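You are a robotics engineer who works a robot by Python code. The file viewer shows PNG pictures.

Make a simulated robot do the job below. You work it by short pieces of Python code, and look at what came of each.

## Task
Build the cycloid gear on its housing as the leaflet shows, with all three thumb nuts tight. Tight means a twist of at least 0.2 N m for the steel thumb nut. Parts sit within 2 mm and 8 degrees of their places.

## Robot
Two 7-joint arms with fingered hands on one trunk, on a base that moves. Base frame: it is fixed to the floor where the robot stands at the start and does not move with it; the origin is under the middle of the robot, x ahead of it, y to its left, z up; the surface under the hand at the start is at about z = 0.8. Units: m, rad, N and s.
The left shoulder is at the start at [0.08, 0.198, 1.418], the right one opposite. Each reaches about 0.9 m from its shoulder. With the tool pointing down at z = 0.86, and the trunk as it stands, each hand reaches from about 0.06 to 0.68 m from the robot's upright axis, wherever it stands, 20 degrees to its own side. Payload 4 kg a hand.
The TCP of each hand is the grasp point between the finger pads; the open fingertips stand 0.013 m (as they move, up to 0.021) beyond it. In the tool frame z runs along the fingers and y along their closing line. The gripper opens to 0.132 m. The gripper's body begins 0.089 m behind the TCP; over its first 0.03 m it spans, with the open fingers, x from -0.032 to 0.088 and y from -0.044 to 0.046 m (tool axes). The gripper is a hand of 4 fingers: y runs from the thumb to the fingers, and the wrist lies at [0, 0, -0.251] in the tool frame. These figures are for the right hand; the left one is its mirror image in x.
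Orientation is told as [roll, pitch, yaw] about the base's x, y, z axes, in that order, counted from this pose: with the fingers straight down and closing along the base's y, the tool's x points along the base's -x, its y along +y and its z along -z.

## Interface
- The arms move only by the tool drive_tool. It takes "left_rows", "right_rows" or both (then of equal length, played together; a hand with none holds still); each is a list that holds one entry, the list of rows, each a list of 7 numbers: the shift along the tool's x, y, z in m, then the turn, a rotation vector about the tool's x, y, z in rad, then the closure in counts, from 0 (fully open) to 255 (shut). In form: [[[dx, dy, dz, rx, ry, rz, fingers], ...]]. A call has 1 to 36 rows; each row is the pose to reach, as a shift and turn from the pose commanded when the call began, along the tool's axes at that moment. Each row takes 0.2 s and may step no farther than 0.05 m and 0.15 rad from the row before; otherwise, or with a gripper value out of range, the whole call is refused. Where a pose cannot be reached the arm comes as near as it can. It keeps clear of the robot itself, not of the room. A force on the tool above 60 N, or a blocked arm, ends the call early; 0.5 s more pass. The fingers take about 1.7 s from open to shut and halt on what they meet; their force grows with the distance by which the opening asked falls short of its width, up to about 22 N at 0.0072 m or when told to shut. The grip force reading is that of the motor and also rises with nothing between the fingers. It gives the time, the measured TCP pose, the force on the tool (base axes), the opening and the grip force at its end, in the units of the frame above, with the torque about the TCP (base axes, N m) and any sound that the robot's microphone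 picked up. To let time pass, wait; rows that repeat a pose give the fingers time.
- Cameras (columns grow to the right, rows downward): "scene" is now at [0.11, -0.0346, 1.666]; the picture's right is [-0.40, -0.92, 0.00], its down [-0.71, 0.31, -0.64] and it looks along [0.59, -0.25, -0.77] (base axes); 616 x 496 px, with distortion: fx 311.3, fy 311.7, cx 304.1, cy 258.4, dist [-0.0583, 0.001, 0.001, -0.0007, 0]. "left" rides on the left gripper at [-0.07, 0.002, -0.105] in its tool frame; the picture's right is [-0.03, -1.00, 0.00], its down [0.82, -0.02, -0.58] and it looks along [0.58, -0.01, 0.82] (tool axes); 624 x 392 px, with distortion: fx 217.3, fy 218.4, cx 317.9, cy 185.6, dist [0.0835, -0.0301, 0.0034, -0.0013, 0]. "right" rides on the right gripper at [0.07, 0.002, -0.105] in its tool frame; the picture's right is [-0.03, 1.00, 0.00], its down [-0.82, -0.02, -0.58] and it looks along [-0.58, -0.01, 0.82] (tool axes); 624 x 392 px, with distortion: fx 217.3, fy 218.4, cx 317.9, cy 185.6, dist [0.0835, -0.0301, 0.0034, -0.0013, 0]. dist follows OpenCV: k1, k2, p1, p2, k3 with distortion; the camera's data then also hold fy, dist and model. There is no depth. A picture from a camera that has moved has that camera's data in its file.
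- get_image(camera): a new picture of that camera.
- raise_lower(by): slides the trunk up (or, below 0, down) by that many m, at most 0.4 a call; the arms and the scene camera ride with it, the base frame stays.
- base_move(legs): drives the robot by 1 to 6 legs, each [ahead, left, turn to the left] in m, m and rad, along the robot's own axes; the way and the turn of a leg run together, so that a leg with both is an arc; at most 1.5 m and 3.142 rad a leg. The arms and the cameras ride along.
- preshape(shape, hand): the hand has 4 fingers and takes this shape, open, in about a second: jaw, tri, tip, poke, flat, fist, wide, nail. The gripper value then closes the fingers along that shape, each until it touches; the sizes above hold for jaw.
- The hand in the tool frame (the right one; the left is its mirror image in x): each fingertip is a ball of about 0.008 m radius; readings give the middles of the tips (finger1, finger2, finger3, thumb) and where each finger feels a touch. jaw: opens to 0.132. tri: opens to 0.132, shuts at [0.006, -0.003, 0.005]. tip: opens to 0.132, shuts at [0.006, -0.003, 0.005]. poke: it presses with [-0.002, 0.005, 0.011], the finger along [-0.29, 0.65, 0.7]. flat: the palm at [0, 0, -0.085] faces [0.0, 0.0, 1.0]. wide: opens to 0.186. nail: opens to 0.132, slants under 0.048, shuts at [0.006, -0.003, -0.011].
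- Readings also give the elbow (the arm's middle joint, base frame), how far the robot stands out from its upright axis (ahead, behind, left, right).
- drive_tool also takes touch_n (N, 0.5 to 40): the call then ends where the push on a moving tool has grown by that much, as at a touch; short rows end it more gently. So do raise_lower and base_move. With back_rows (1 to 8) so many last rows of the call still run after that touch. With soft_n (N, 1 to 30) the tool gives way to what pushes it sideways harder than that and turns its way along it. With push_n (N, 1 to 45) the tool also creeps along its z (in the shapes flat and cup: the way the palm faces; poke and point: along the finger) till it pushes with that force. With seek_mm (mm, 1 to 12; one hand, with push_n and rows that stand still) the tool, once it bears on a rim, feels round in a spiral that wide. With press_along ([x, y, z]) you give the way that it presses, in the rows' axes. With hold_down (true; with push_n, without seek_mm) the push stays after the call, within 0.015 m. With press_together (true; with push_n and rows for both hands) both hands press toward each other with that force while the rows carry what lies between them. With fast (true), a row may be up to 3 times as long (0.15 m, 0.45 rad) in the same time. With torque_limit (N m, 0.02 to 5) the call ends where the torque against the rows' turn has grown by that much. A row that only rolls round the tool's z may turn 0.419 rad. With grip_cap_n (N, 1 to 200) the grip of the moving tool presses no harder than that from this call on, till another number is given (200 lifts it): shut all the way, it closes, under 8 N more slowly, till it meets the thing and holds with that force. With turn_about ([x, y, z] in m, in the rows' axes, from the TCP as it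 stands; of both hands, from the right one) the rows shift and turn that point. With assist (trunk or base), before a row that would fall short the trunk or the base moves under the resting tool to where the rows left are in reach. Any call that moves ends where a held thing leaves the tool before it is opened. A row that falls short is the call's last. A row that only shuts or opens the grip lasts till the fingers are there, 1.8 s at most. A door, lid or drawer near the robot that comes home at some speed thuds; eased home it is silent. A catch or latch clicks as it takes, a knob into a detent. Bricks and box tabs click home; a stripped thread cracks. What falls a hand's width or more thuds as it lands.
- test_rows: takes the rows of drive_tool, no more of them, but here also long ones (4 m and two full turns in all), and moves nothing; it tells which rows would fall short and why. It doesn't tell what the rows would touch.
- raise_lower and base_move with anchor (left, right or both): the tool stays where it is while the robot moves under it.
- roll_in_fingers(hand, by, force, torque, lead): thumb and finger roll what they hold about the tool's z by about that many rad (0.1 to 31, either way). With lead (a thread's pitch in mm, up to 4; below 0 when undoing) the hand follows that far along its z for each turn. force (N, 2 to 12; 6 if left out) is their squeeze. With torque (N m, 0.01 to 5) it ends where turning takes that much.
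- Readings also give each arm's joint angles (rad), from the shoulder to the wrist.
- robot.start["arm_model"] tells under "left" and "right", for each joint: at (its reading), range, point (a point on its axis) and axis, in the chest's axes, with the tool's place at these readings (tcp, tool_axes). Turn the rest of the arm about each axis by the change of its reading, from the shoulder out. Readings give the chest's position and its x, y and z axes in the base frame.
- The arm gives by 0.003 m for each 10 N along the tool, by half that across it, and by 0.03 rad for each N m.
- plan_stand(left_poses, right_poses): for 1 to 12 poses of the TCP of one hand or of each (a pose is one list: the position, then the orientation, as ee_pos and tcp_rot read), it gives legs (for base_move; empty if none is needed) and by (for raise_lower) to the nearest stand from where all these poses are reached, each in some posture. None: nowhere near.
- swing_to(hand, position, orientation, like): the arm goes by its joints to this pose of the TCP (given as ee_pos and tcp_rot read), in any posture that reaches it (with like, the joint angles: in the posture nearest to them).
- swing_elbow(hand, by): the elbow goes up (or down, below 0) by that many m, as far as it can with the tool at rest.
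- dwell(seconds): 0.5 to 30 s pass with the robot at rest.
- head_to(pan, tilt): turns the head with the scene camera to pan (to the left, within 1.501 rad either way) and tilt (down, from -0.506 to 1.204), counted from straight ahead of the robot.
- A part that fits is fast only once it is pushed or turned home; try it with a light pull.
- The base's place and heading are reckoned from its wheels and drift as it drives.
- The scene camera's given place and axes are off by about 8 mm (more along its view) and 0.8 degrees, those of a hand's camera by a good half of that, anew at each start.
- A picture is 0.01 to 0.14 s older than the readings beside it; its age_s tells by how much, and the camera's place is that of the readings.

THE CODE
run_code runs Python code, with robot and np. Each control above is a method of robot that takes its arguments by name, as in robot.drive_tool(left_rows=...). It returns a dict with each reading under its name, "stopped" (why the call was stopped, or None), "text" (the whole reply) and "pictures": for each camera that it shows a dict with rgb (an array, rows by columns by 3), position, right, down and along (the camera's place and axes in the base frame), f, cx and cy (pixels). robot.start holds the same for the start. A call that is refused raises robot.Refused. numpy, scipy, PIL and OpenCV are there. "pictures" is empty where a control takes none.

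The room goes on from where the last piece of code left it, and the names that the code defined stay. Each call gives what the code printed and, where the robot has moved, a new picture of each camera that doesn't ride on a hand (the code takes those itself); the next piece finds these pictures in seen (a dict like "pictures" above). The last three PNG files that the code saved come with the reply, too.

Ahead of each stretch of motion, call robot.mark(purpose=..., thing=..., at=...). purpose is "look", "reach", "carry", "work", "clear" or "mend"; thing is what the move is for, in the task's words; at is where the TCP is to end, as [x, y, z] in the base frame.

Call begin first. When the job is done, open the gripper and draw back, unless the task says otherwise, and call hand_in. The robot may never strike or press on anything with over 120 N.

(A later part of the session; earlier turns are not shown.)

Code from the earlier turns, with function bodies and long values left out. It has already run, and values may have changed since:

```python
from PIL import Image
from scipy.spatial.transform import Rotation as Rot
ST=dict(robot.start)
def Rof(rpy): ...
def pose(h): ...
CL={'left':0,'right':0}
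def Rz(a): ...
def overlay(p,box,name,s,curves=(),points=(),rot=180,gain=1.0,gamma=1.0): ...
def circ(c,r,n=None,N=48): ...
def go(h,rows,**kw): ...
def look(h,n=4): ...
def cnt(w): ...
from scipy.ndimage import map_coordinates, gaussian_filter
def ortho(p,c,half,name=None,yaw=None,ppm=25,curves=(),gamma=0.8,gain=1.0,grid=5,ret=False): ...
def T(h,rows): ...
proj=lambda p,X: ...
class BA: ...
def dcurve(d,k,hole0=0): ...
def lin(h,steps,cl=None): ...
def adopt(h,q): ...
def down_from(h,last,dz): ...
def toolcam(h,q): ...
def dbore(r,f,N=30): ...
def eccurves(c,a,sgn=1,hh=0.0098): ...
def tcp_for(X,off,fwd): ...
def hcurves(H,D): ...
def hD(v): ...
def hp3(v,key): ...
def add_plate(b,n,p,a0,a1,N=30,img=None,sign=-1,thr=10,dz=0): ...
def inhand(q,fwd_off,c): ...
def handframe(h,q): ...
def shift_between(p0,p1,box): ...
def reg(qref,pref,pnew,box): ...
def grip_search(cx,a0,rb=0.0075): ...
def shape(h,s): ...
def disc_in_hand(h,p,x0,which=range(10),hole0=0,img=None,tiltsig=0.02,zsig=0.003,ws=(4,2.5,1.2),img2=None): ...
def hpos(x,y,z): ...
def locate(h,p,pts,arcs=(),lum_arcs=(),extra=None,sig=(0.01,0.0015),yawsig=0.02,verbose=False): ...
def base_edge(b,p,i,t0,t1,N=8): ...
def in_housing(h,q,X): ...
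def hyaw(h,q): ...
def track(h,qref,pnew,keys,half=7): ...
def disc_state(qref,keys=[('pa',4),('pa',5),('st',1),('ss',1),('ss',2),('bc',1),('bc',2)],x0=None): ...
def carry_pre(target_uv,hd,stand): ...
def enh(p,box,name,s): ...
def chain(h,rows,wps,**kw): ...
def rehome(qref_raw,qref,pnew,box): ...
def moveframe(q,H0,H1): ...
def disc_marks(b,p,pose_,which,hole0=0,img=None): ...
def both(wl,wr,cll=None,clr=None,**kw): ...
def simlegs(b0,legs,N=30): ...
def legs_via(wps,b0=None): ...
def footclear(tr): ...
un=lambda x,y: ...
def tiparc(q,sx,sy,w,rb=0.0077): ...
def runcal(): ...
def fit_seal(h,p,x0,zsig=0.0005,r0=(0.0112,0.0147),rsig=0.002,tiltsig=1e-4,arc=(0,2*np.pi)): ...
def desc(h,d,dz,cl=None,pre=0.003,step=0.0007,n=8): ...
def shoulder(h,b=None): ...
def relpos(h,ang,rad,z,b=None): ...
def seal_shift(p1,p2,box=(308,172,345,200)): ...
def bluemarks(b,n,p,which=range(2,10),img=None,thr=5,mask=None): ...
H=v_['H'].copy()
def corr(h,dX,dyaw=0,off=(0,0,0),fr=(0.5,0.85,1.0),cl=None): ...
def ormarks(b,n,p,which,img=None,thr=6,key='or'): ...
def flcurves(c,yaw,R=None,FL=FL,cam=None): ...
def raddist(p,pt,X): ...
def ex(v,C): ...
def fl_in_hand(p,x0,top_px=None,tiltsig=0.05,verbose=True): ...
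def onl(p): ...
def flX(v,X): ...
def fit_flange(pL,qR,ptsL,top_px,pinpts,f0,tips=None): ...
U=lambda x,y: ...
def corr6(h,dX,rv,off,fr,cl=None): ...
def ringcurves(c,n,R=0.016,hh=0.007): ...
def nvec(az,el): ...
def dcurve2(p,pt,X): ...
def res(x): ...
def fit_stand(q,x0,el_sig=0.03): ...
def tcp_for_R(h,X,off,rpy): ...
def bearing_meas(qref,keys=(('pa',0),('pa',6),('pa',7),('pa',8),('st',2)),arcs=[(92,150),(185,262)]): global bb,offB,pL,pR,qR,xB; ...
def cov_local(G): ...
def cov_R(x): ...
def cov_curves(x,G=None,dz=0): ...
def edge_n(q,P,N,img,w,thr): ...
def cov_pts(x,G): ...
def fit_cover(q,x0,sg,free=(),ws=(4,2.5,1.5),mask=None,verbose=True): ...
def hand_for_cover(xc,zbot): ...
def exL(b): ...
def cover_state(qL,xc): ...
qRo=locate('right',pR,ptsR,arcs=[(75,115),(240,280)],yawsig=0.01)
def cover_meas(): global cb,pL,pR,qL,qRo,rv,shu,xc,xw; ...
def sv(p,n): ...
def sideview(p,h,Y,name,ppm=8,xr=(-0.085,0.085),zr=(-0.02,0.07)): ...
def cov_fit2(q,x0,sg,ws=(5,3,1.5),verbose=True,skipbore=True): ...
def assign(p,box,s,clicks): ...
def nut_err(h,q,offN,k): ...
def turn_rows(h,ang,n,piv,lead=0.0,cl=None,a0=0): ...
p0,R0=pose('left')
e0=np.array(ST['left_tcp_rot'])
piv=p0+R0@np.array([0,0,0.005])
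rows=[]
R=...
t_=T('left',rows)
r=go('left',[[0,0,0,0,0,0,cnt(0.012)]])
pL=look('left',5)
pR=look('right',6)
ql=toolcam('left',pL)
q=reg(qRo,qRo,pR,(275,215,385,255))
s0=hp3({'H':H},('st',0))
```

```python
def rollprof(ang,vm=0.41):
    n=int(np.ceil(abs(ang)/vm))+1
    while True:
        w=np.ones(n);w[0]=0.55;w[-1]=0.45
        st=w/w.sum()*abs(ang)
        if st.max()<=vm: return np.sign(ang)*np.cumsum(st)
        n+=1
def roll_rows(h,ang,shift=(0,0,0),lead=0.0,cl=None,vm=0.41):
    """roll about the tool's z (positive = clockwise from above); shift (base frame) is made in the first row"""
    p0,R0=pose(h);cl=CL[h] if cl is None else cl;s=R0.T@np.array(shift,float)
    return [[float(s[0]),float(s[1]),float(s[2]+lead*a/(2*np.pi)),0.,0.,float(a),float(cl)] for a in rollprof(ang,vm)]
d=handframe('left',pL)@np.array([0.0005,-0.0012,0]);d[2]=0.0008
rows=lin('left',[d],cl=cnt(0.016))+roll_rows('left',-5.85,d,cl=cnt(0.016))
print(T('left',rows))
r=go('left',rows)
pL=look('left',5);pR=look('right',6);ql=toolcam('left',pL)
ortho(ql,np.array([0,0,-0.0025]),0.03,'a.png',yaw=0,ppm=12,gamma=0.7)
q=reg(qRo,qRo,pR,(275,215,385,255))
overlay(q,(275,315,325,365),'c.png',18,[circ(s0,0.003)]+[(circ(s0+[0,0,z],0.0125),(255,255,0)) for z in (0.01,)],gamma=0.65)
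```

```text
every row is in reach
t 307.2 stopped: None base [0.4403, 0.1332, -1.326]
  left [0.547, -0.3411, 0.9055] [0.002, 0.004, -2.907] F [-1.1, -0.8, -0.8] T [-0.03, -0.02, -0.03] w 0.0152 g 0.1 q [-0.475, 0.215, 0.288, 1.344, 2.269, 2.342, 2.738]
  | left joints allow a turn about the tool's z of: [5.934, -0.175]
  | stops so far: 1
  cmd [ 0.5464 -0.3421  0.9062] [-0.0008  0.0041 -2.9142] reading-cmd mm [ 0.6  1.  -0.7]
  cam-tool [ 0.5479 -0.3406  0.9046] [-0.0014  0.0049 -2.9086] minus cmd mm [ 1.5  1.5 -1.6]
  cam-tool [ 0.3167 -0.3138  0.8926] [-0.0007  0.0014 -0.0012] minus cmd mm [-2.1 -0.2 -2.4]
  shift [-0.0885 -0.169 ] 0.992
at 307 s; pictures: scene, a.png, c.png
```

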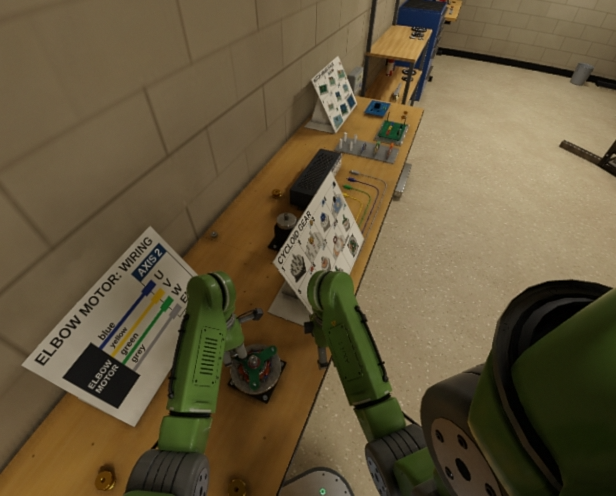

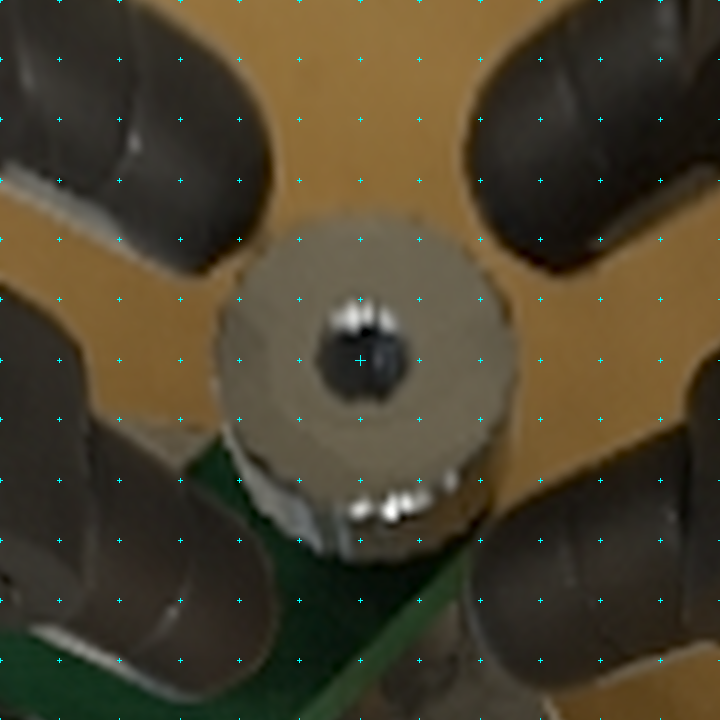

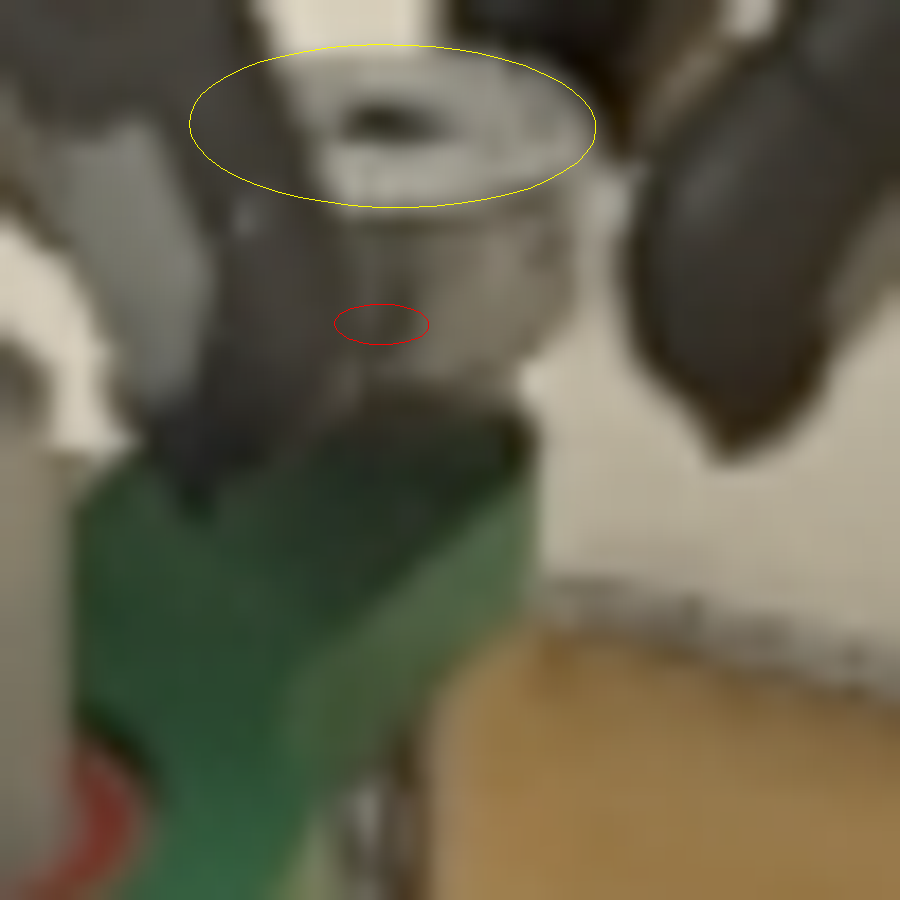

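```python
def stroke(h,ang=5.85,lim=0.3,lead=0.001,push=None,pre=(0,0,0)):
    rows=lin(h,[pre]*2,cl=255)+roll_rows(h,ang,pre,lead=0 if push else lead,cl=255)
    kw=dict(torque_limit=lim)
    if push: kw['push_n']=push
    return go(h,rows,**kw)
def rewind(h,ang=5.85,shift=(0,0,0),w=0.015):
    return go(h,lin(h,[shift],cl=cnt(w))+roll_rows(h,-ang,shift,cl=cnt(w)))
def nutpics(k=0,z=0.01,box=(275,315,325,365)):
    global pL,pR
    pL=look('left',5);pR=look('right',6);ql=toolcam('left',pL)
    ortho(ql,np.array([0,0,-0.0025]),0.03,'a.png',yaw=0,ppm=12,gamma=0.7)
    q=reg(qRo,qRo,pR,(275,215,385,255));s0=hp3({'H':H},('st',k))
    overlay(q,box,'c.png',18,[circ(s0,0.003)]+[(circ(s0+[0,0,z],0.0125),(255,255,0))],gamma=0.65)
r=stroke('left',push=2)
if r['stopped'] is None:
    r=rewind('left',shift=(0,0,0.0005));nutpics()
```

```text
t 311.7 stopped: None base [0.4403, 0.1332, -1.326]
  left [0.5461, -0.3406, 0.9006] [0.002, 0.002, -2.479] F [0.8, 2.4, 2.7] T [0.0, 0.0, 0.02] w 0.0 g 22.3 q [-0.475, -0.042, 0.911, 0.817, 2.433, 2.08, -2.951]
  | left joints allow a turn about the tool's z of: [0.0, -6.109]
  | stops so far: 1
t 316.3 stopped: None base [0.4403, 0.1332, -1.326]
  left [0.5454, -0.3408, 0.902] [-0.003, 0.002, -2.911] F [0.4, -0.1, 0.2] T [0.01, 0.02, 0.02] w 0.0148 g 0.0 q [-0.475, 0.23, 0.251, 1.36, 2.278, 2.332, 2.744]
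  | left joints allow a turn about the tool's z of: [5.934, -0.175]
  | stops so far: 1
  cmd [ 0.5461 -0.3406  0.9011] [ 0.001   0.0027 -2.9122] reading-cmd mm [-0.7 -0.2  0.9]
  cam-tool [ 0.5482 -0.3417  0.9001] [-0.0005  0.0044 -2.9102] minus cmd mm [ 2.1 -1.1 -1. ]
  cam-tool [ 0.3167 -0.3137  0.8926] [-0.0007  0.0014 -0.0012] minus cmd mm [-2.1 -0.1 -2.4]
  shift [-0.118  -0.1868] 0.992
at 316 s; pictures: scene, a.png, c.png
```

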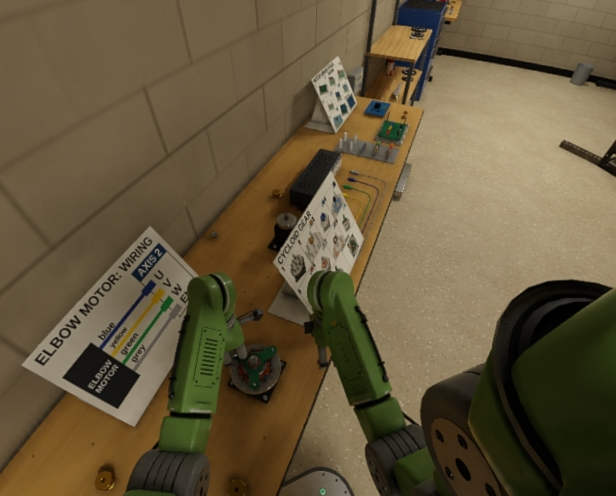

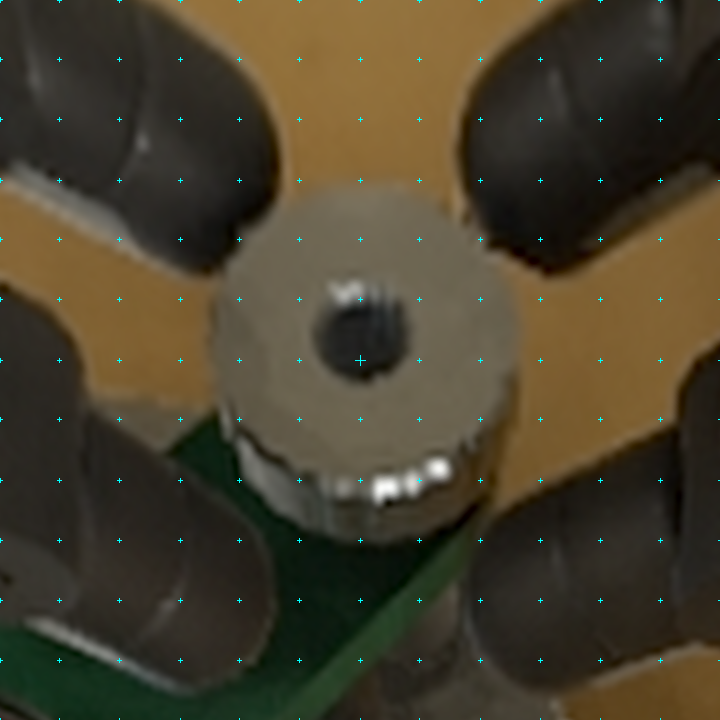

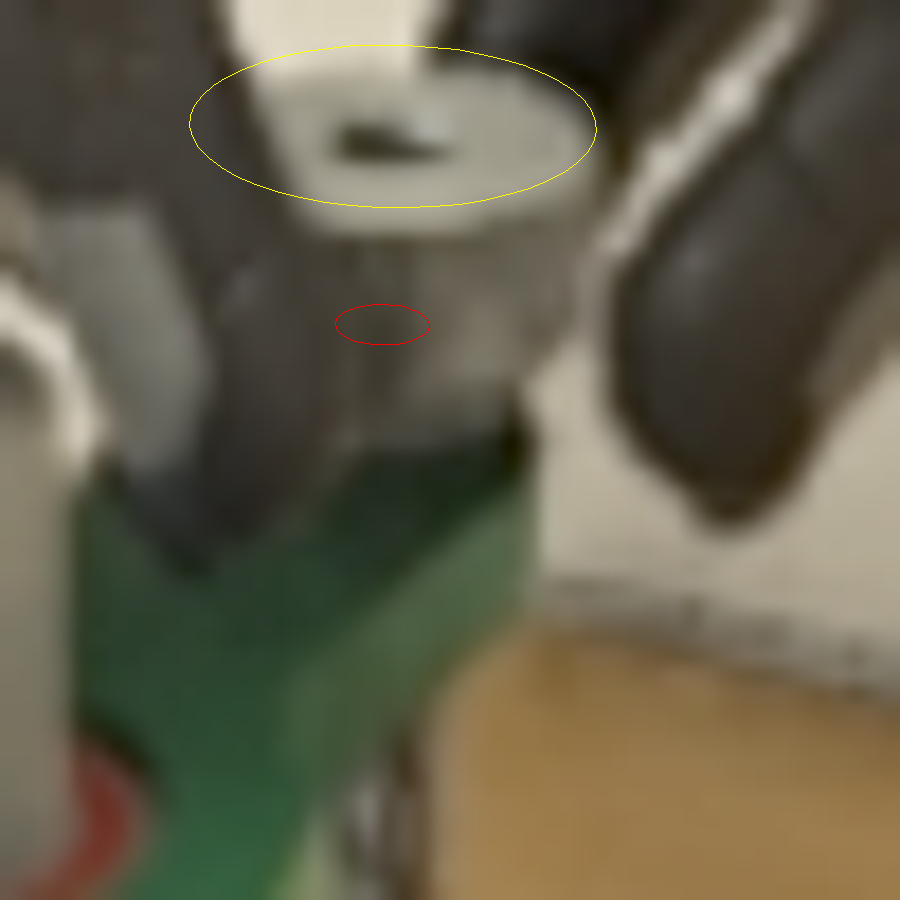

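```python
try:
    r=stroke('left',pre=(0,0,0.002))
except robot.Refused as e:
    print(e);r=stroke('left',pre=(0,0,0.0015),lead=0)
if r['stopped'] is None:
    r=rewind('left');nutpics()
```

```text
t 320.3 stopped: None base [0.4403, 0.1332, -1.326]
  left [0.5463, -0.3412, 0.902] [-0.003, -0.002, -2.484] F [1.3, 0.4, -0.1] T [0.01, -0.02, 0.05] w 0.0001 g 15.2 q [-0.471, -0.038, 0.892, 0.843, 2.431, 2.096, -2.967]
  | left joints allow a turn about the tool's z of: [0.0, -6.109]
  | stops so far: 1
  cmd [ 0.5461 -0.3406  0.9022] [ 0.002  0.002 -2.479] reading-cmd mm [ 0.2 -0.6 -0.2]
t 324.8 stopped: None base [0.4403, 0.1332, -1.326]
  left [0.5466, -0.341, 0.9008] [-0.001, -0.002, -2.914] F [-0.5, -0.3, -0.5] T [0.0, 0.02, -0.02] w 0.0142 g 0.1 q [-0.473, 0.236, 0.237, 1.374, 2.278, 2.337, 2.738]
  | left joints allow a turn about the tool's z of: [5.934, -0.175]
  | stops so far: 1
  cmd [ 0.5461 -0.3406  0.9022] [ 0.001   0.0027 -2.9122] reading-cmd mm [ 0.5 -0.4 -1.4]
  cam-tool [ 0.5465 -0.339   0.902 ] [-0.0014 -0.0004 -2.9119] minus cmd mm [ 0.4  1.6 -0.2]
  cam-tool [ 0.3169 -0.3136  0.8927] [-0.0008  0.0014 -0.0012] minus cmd mm [-2.   0.  -2.3]
  shift [-0.0243 -0.157 ] 0.993
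at 325 s; pictures: scene, a.png, c.png
```

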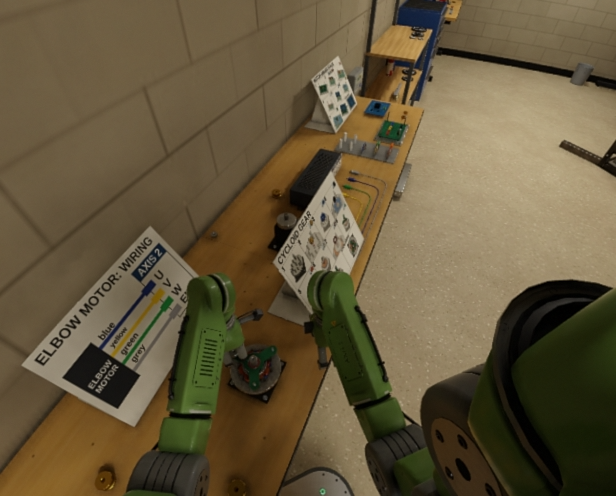

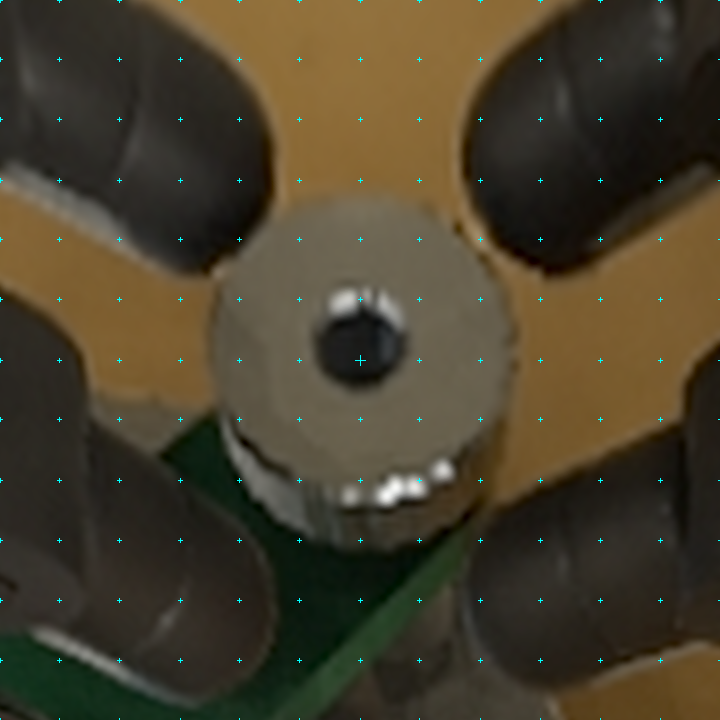

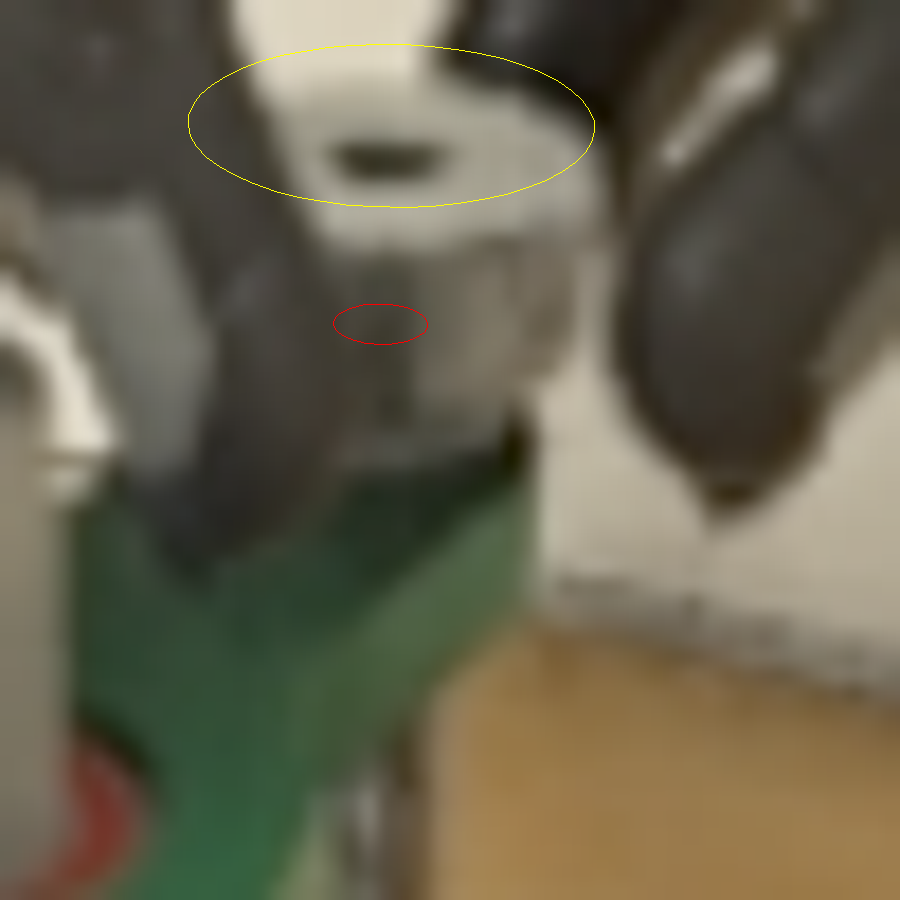

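```python
r=stroke('left',pre=(0,0,0.0008))
if r['stopped'] is None and r['left_ft_torque'][2]<0.12:
    r=rewind('left');nutpics(z=0.007)
```

```text
t 329.4 stopped: None base [0.4403, 0.1332, -1.326]
  left [0.5477, -0.3404, 0.9021] [0.0, 0.003, -2.477] F [0.0, -0.3, 1.0] T [-0.03, 0.03, 0.06] w 0.0001 g 15.0 q [-0.475, -0.028, 0.866, 0.862, 2.424, 2.098, -2.96]
  | left joints allow a turn about the tool's z of: [0.0, -6.109]
  | stops so far: 1
  cmd [ 0.5461 -0.3406  0.902 ] [ 0.002  0.002 -2.479] reading-cmd mm [1.6 0.2 0.1]
t 333.9 stopped: None base [0.4403, 0.1332, -1.326]
  left [0.547, -0.3427, 0.9022] [0.005, -0.004, -2.909] F [-0.3, 0.3, 0.8] T [0.03, -0.01, 0.03] w 0.0153 g 0.0 q [-0.473, 0.237, 0.227, 1.379, 2.286, 2.325, 2.749]
  | left joints allow a turn about the tool's z of: [5.934, -0.175]
  | stops so far: 1
  cmd [ 0.5461 -0.3406  0.902 ] [ 0.001   0.0027 -2.9122] reading-cmd mm [ 0.9 -2.1  0.2]
  cam-tool [ 0.5467 -0.3393  0.9021] [ 0.002  -0.002  -2.9093] minus cmd mm [0.6 1.3 0. ]
  cam-tool [ 0.3168 -0.3137  0.8926] [-0.0007  0.0013 -0.0012] minus cmd mm [-2.1 -0.1 -2.4]
  shift [ 0.0244 -0.14  ] 0.993
at 334 s; pictures: scene, a.png, c.png
```

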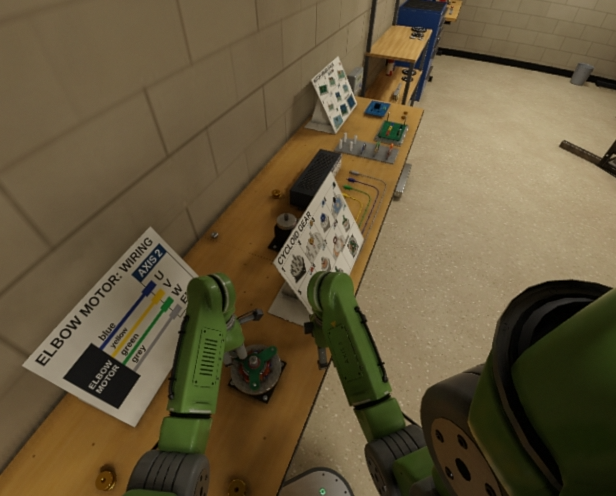

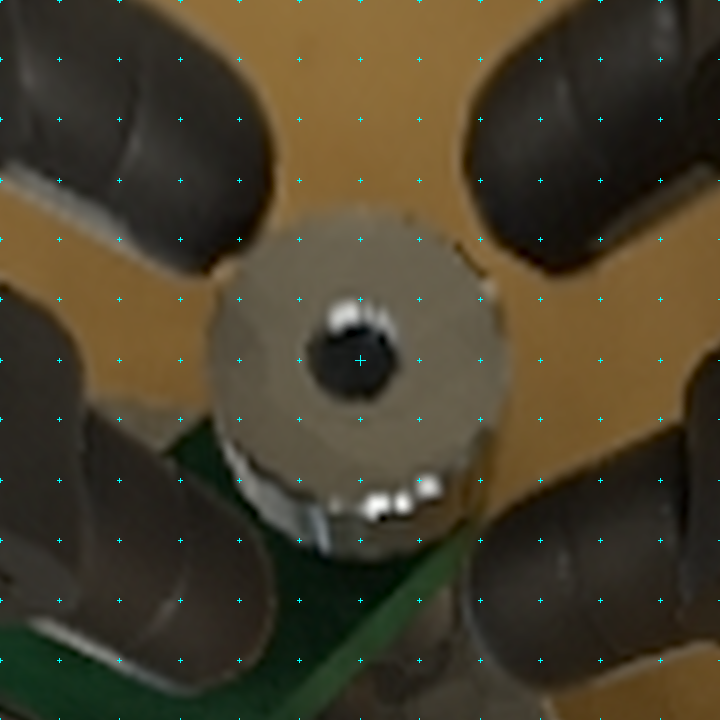

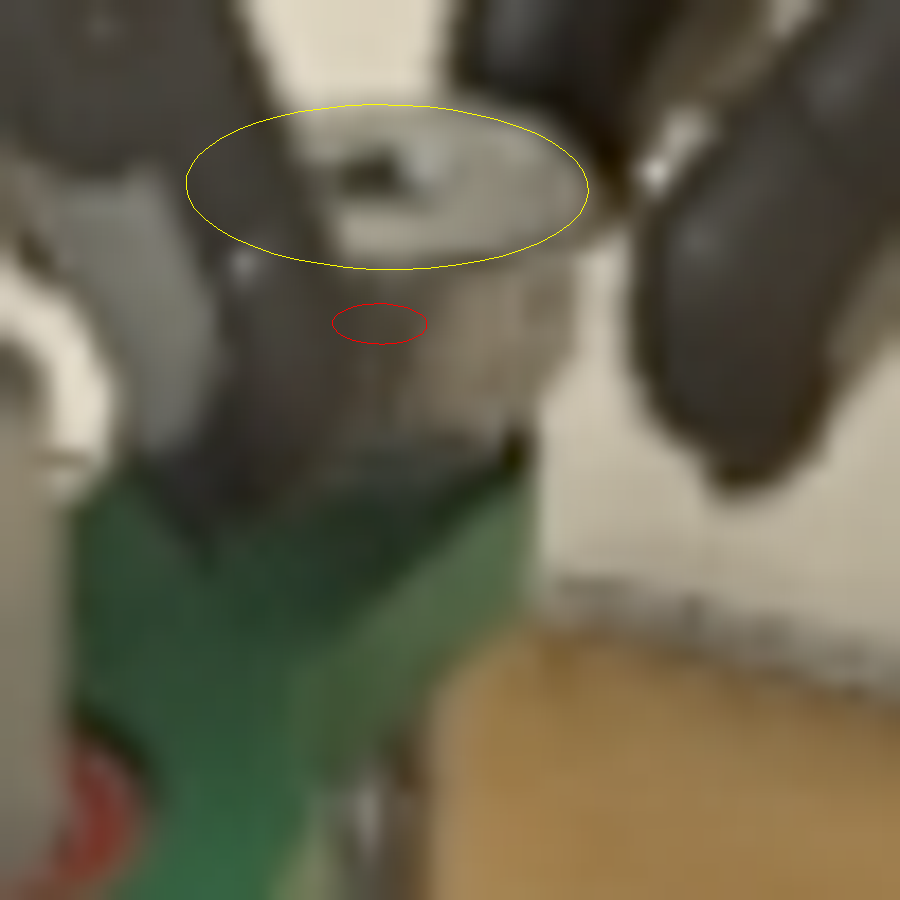

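```python
d=handframe('left',pL)@np.array([-0.0006,0,0])
r=stroke('left',lim=0.1,pre=(d[0],d[1],0.0002))
print(r['text'].split('\n')[-2:])
```

```text
t 338.9 stopped: stopped in row 18 (left hand): the torque grew by the amount asked; the commanded pose is now the measured one base [0.4403, 0.1332, -1.326]
  left [0.5472, -0.3414, 0.9042] [-0.004, -0.001, -2.479] F [1.0, 0.7, 2.6] T [0.01, -0.01, 0.05] w 0.0001 g 22.4 q [-0.471, -0.026, 0.857, 0.873, 2.424, 2.105, -2.969]
  | left joints allow a turn about the tool's z of: [0.0, -6.109]
  | stops so far: 1
  | stopped in row 18 (left hand): the torque grew by the amount asked; the commanded pose is now the measured one
['stops so far: 1', 'stopped in row 18 (left hand): the torque grew by the amount asked; the commanded pose is now the measured one']
at 339 s; pictures: scene
```

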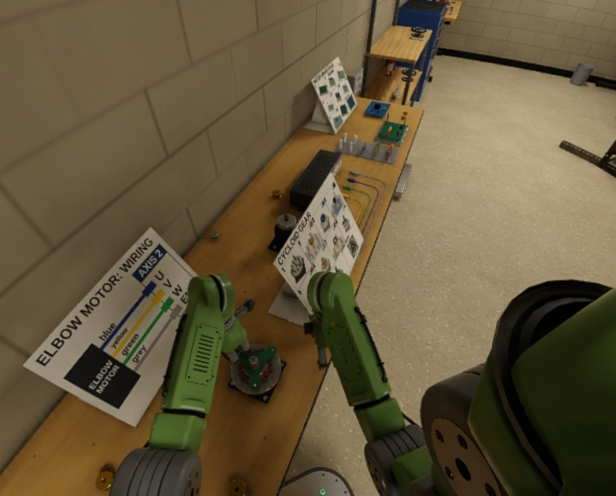

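```python
r=rewind('left',ang=3.0,shift=(0,0,-0.001));nutpics(z=0.007)
```

```text
t 341.3 stopped: None base [0.4403, 0.1332, -1.326]
  left [0.5468, -0.3407, 0.9021] [0.002, 0.001, 0.524] F [0.2, -0.3, 0.7] T [0.03, 0.02, 0.0] w 0.0158 g 0.1 q [-0.471, 0.11, 0.51, 1.169, 2.342, 2.239, -0.047]
  | left joints allow a turn about the tool's z of: [3.142, -3.142]
  | stops so far: 1
  cmd [ 0.5472 -0.3414  0.9032] [0.0038 0.0016 0.521 ] reading-cmd mm [-0.4  0.7 -1.1]
  cam-tool [ 0.5475 -0.3413  0.9022] [0.0023 0.0023 0.523 ] minus cmd mm [ 0.3  0.1 -1. ]
  cam-tool [ 0.3168 -0.3138  0.8926] [-0.0006  0.0013 -0.0012] minus cmd mm [-2.1 -0.3 -2.4]
  shift [ 0.0062 -0.143 ] 0.993
at 341 s; pictures: scene, a.png, c.png
```

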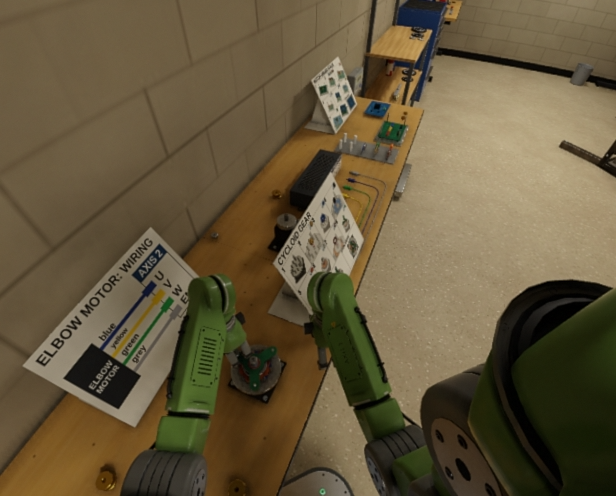

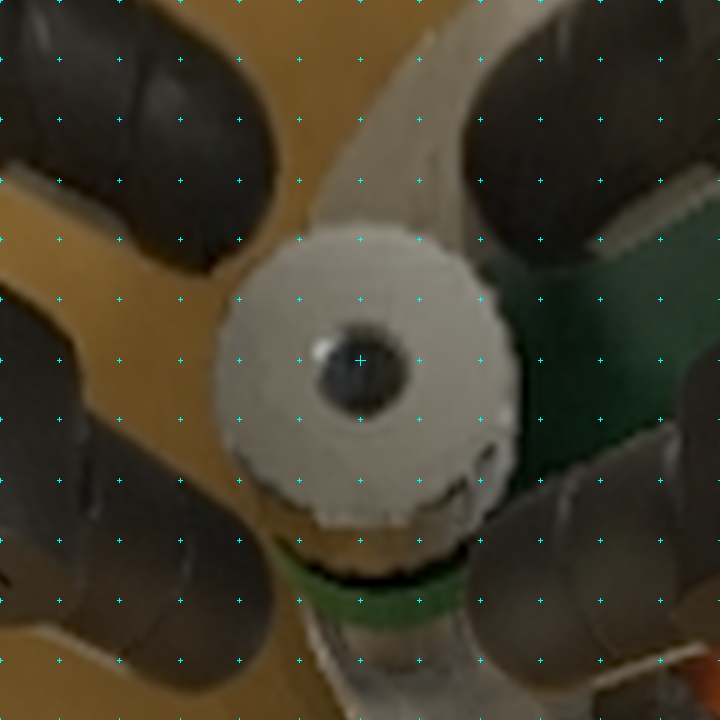

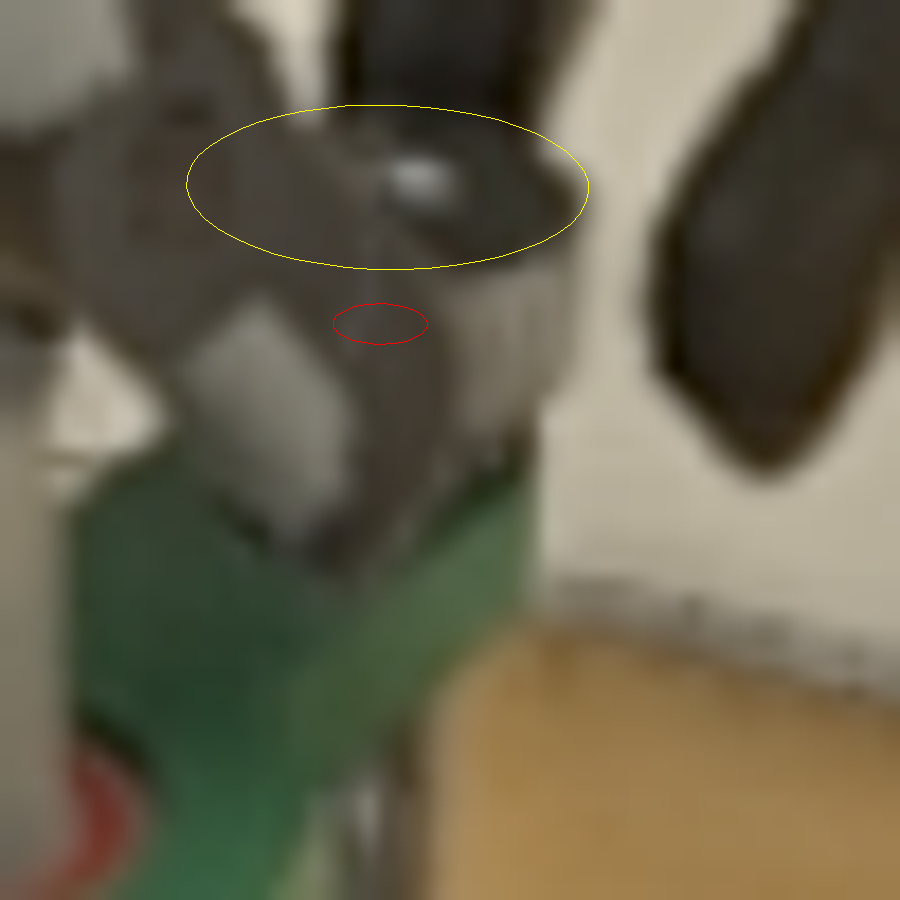

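```python
def to_pinch(h,turn=0.52,dz=-0.001,side=1,n=5,extra=(0,0,0)):
    """from centred on the nut to the far (side=1) or near (-1) pair on it, turning clockwise by turn"""
    p0,R0=pose(h);sx=(1 if h=='left' else -1)*side;rows=[]
    for i in range(1,n+1):
        f=i/n;R=R0@Rz(turn*f);s=0.018*(f*f*(3-2*f)*0.5+0.5*f);t=p0-R@np.array([sx*s,0,0])+np.array([0,0,dz*f])+np.array(extra)*f
        s2=min(0.018,s+0.004);w=max(0.017,2*(np.sqrt(0.0235**2-(0.018-s2)**2)-0.008))
        rows.append([*map(float,R0.T@(t-p0)),0.,0.,float(turn*f),cnt(w)])
    return rows
rows=to_pinch('left');print(np.round(rows,4),T('left',rows))
r=go('left',rows,touch_n=4)
pL=look('left',5);ql=toolcam('left',pL)
ortho(ql,np.array([0,0.018,-0.0025]),0.04,'a.png',yaw=0,ppm=12,gamma=0.7);print(ST['left_fingertips'])
```

```text
[[ -0.0027  -0.0003   0.0002   0.       0.       0.104  206.2233]
 [ -0.0066  -0.0014   0.0004   0.       0.       0.208  199.52  ]
 [ -0.0107  -0.0035   0.0006   0.       0.       0.312  195.7457]
 [ -0.014   -0.0062   0.0008   0.       0.       0.416  195.1136]
 [ -0.0156  -0.0089   0.001    0.       0.       0.52   195.1136]] every row is in reach
t 342.8 stopped: None base [0.4403, 0.1332, -1.326]
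  left [0.5649, -0.3397, 0.901] [0.002, 0.003, -0.003] F [-0.4, 1.0, 0.2] T [-0.01, 0.02, 0.03] w 0.0315 g 0.1 q [-0.433, 0.066, 0.576, 1.134, 2.358, 2.218, -0.599]
  | left joints allow a turn about the tool's z of: [2.443, -3.665]
  | stops so far: 1
  cmd [ 0.5652 -0.3414  0.9021] [0.0025 0.0032 0.001 ] reading-cmd mm [-0.3  1.7 -1.1]
  cam-tool [ 0.5638 -0.3413  0.9002] [ 0.0005  0.0061 -0.0018] minus cmd mm [-1.4  0.1 -1.9]
[[-0.0179, 0.0229, 0.0053], [0.0182, 0.0231, 0.0052], [0.018, -0.0223, 0.0047], [-0.0187, -0.023, 0.0056]]
at 343 s; pictures: scene, a.png
```

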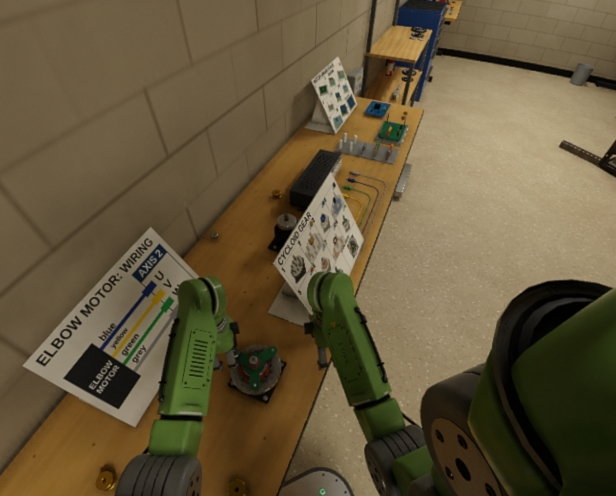

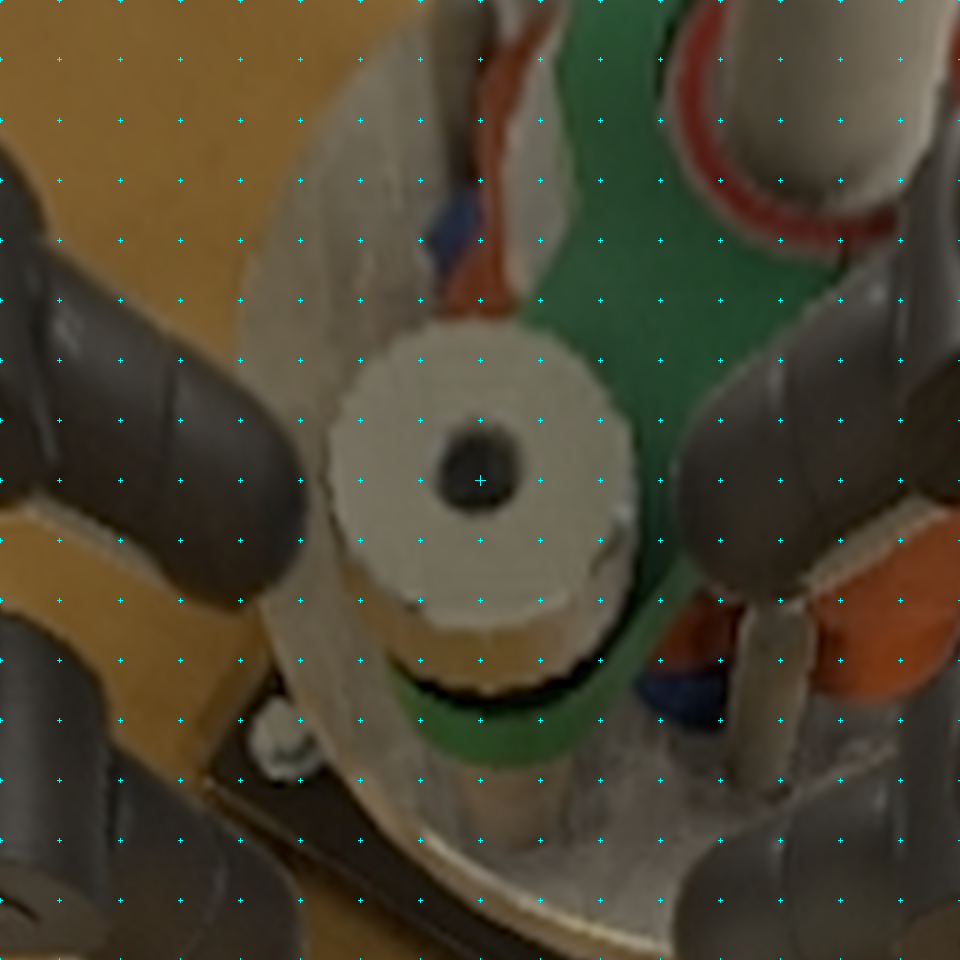

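```python
d=handframe('left',pL)@np.array([-0.0007,0,0]);d[2]=0
r=go('left',lin('left',[d]*4,cl=255));print(ST['left_fingertips'])
T0=np.array(r['left_ft_torque'])
def twist(h,ang=1.5,st=0.075,lim=0.3,side=1):
    sx=(1 if h=='left' else -1)*side
    rows=[[0.,0.,0.,0.,0.,float(a),255.] for a in np.arange(st,ang+1e-6,st)]
    y0=ST[h+'_tcp_rot'][2];r=go(h,rows,torque_limit=lim,turn_about=[sx*0.018,0,0])
    p,R=pose(h);arm=-R@np.array([sx*0.018,0,0]);tz=r[h+'_ft_torque'][2]+np.cross(arm,r[h+'_force'])[2]
    print('  turned',round((y0-r[h+'_tcp_rot'][2])%(2*np.pi),3),'torque about the nut',round(tz,3),ST[h+'_fingertips']);return r
if r['left_grip_force']>15: r=twist('left')
pL=look('left',4);ql=toolcam('left',pL)
ortho(ql,np.array([0,0.018,-0.0025]),0.04,'a.png',yaw=0,ppm=12,gamma=0.7)
```

```text
t 345.3 stopped: None base [0.4403, 0.1332, -1.326]
  left [0.5641, -0.342, 0.9005] [0.001, 0.003, -0.001] F [-0.6, -0.7, -1.5] T [0.01, -0.01, -0.05] w 0.0045 g 22.4 q [-0.433, 0.07, 0.574, 1.131, 2.358, 2.217, -0.595]
  | left_touch: [-, [0.0187, 0.0123, 0.0042], [0.0176, -0.0122, 0.0044], -]
  | left joints allow a turn about the tool's z of: [2.443, -3.665]
  | stops so far: 1
  cmd [ 0.5652 -0.3421  0.9021] [0.0025 0.0032 0.001 ] reading-cmd mm [-1.1  0.1 -1.6]
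[[-0.0191, 0.0057, 0.0049], [0.018, 0.0179, 0.0037], [0.0185, -0.0171, 0.0041], [-0.0187, -0.0039, 0.0042]]
t 353.6 stopped: stopped in row 20 (left hand): the torque grew by the amount asked; the commanded pose is now the measured one base [0.4403, 0.1332, -1.326]
  left [0.5485, -0.3606, 0.9012] [-0.002, 0.003, -1.488] F [-0.7, 0.9, -1.4] T [-0.01, 0.01, 0.26] w 0.0045 g 21.8 q [-0.461, 0.103, 0.686, 0.92, 2.419, 2.115, -1.991]
  | left_touch: [-, [0.0179, 0.0135, 0.0039], [0.0192, -0.0118, 0.0036], -]
  | left joints allow a turn about the tool's z of: [1.047, -5.061]
  | stops so far: 1
  | stopped in row 20 (left hand): the torque grew by the amount asked; the commanded pose is now the measured one
  turned 1.489 torque about the nut 0.249 [[-0.0191, 0.0057, 0.0049], [0.018, 0.0179, 0.0037], [0.0185, -0.0171, 0.0041], [-0.0187, -0.0039, 0.0042]]
  cam-tool [ 0.5484 -0.359   0.901 ] [-0.0028  0.0018 -1.4867] minus cmd mm [-0.1  1.6 -0.2]
at 354 s; pictures: scene, a.png
```

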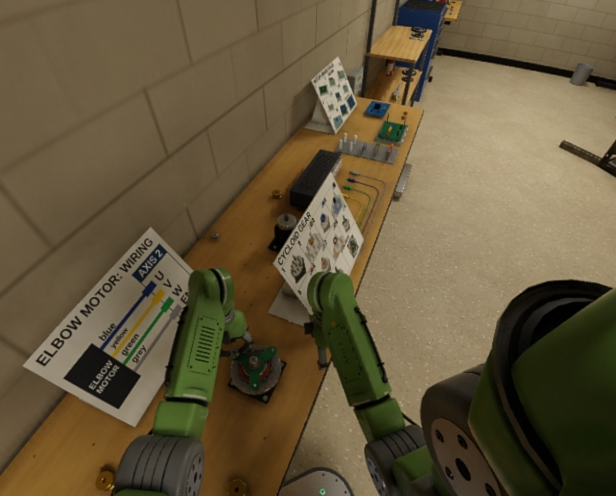

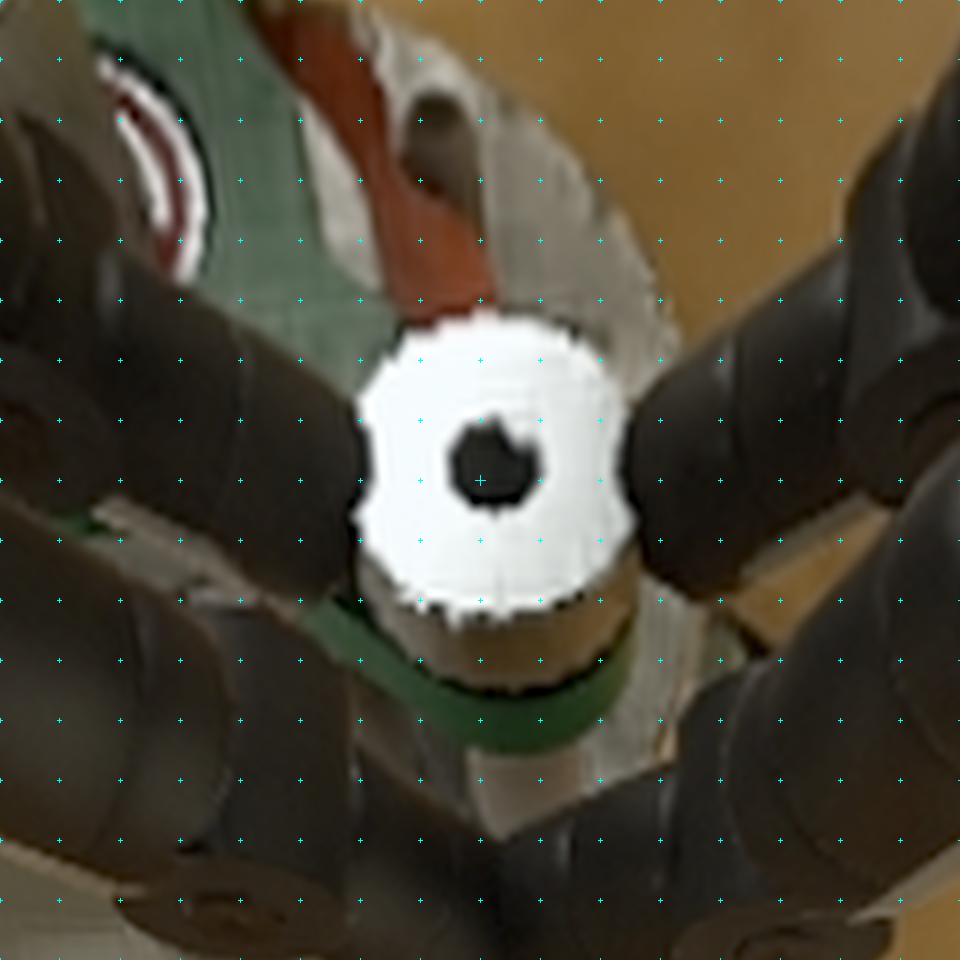

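```python
N1t=pL
r=twist('left',ang=0.3,st=0.06,lim=0.13)
pL=look('left',4);ql=toolcam('left',pL)
ortho(ql,np.array([0,0.018,-0.0025]),0.04,'a.png',yaw=0,ppm=12,gamma=0.7)
```

```text
t 355.0 stopped: None base [0.4403, 0.1332, -1.326]
  left [0.543, -0.3598, 0.9011] [-0.005, -0.003, -1.785] F [-0.7, -1.4, 0.6] T [0.04, 0.0, 0.17] w 0.0045 g 22.1 q [-0.471, 0.091, 0.717, 0.895, 2.431, 2.096, -2.265]
  | left_touch: [-, [0.0183, 0.0133, 0.004], [0.0189, -0.0117, 0.0041], -]
  | left joints allow a turn about the tool's z of: [0.698, -5.411]
  | stops so far: 1
  turned 0.297 torque about the nut 0.163 [[-0.0191, 0.0057, 0.0049], [0.018, 0.0179, 0.0037], [0.0185, -0.0171, 0.0041], [-0.0187, -0.0039, 0.0042]]
  cam-tool [ 0.5425 -0.359   0.9006] [-0.006  -0.0027 -1.7823] minus cmd mm [-0.5  0.8 -0.5]
at 355 s; pictures: scene, a.png
```

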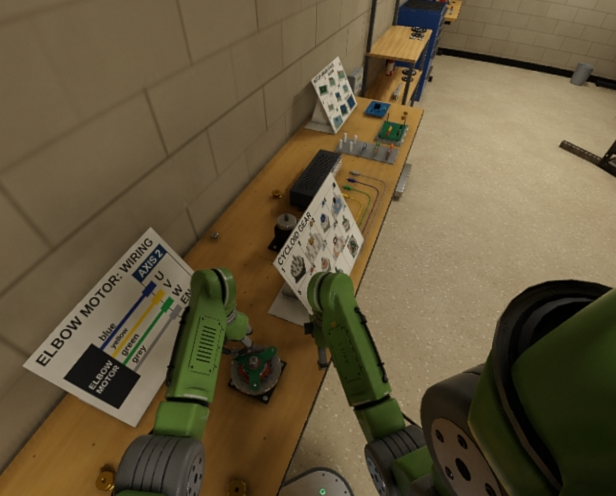

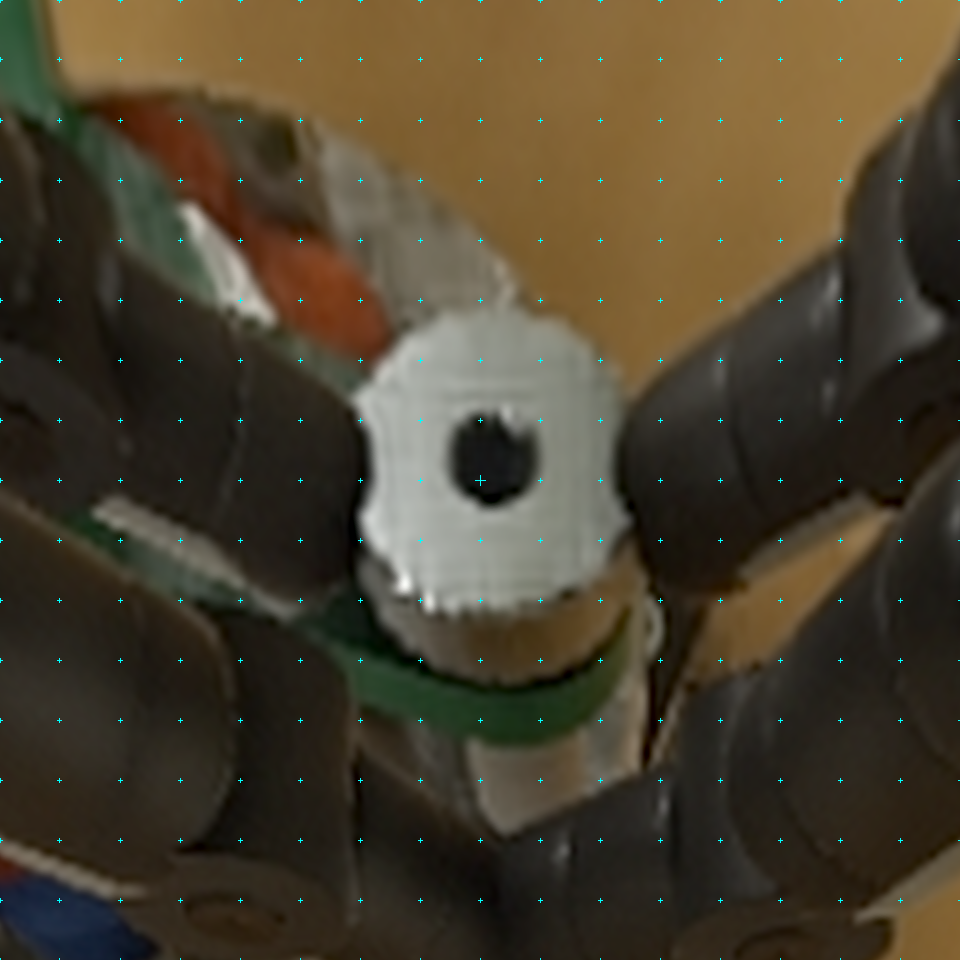

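```python
N1u=look('left',12)
def knurl(p,h,c,name=None,arcs=((35,145),(215,325))):
    q=toolcam(h,p);im=p['rgb'].astype(float)[...,2]
    a=np.radians(np.arange(0,360,1.5));rs=np.arange(0.0095,0.0155,0.00005)
    P=np.array(c)+np.stack([rs[None]*np.cos(a)[:,None],rs[None]*np.sin(a)[:,None],0*a[:,None]+0*rs[None]],-1)
    u=proj(q,P.reshape(-1,3)).reshape(len(a),len(rs),2);V=map_coordinates(im,[u[...,1],u[...,0]],order=3)
    if name: Image.fromarray(np.clip(V.T[::-1],0,255).astype(np.uint8)).resize((1440,240),Image.BICUBIC).save(name)
    return a,rs,V
ims=[]
for p_,c in ((N1t,(0.0012,0.0193,-0.0025)),(N1u,(0.001,0.0197,-0.0025))):
    a,rs,V=knurl(p_,'left',c,'t.png');ims.append(Image.open('t.png').copy())
    lo=V[:,-20:].mean(1,keepdims=True);hi=V[:,:15].mean(1,keepdims=True);e=np.clip((V-lo)/(hi-lo+1e-6),0,1).sum(1)*0.05
    m=((np.degrees(a)>45)&(np.degrees(a)<135))|((np.degrees(a)>220)&(np.degrees(a)<320));out=[]
    for n in range(14,37):
        A=np.c_[np.cos(n*a),np.sin(n*a),np.ones_like(a),np.cos(a),np.sin(a),np.cos(2*a),np.sin(2*a)][m];x=np.linalg.lstsq(A,e[m],rcond=None)[0];out.append((n,round(np.hypot(x[0],x[1]),3),round(np.degrees(np.arctan2(x[1],x[0]))/n,1)))
    print(sorted(out,key=lambda z:-z[1])[:5])
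im=Image.new('L',(1440,490));im.paste(ims[0],(0,0));im.paste(ims[1],(0,250));im.save('a.png')
```

```text
cam-tool [ 0.5425 -0.359   0.9006] [-0.006  -0.0027 -1.7823] minus cmd mm [-0.5  0.8 -0.5]
[(22, np.float64(0.186), np.float64(-5.8)), (24, np.float64(0.178), np.float64(2.9)), (20, np.float64(0.112), np.float64(2.3)), (19, np.float64(0.103), np.float64(-8.6)), (15, np.float64(0.093), np.float64(-1.2))]
[(17, np.float64(0.156), np.float64(-2.0)), (19, np.float64(0.137), np.float64(7.1)), (26, np.float64(0.131), np.float64(-2.0)), (36, np.float64(0.109), np.float64(-4.6)), (34, np.float64(0.101), np.float64(0.7))]
at 355 s; pictures: t.png, a.png
```

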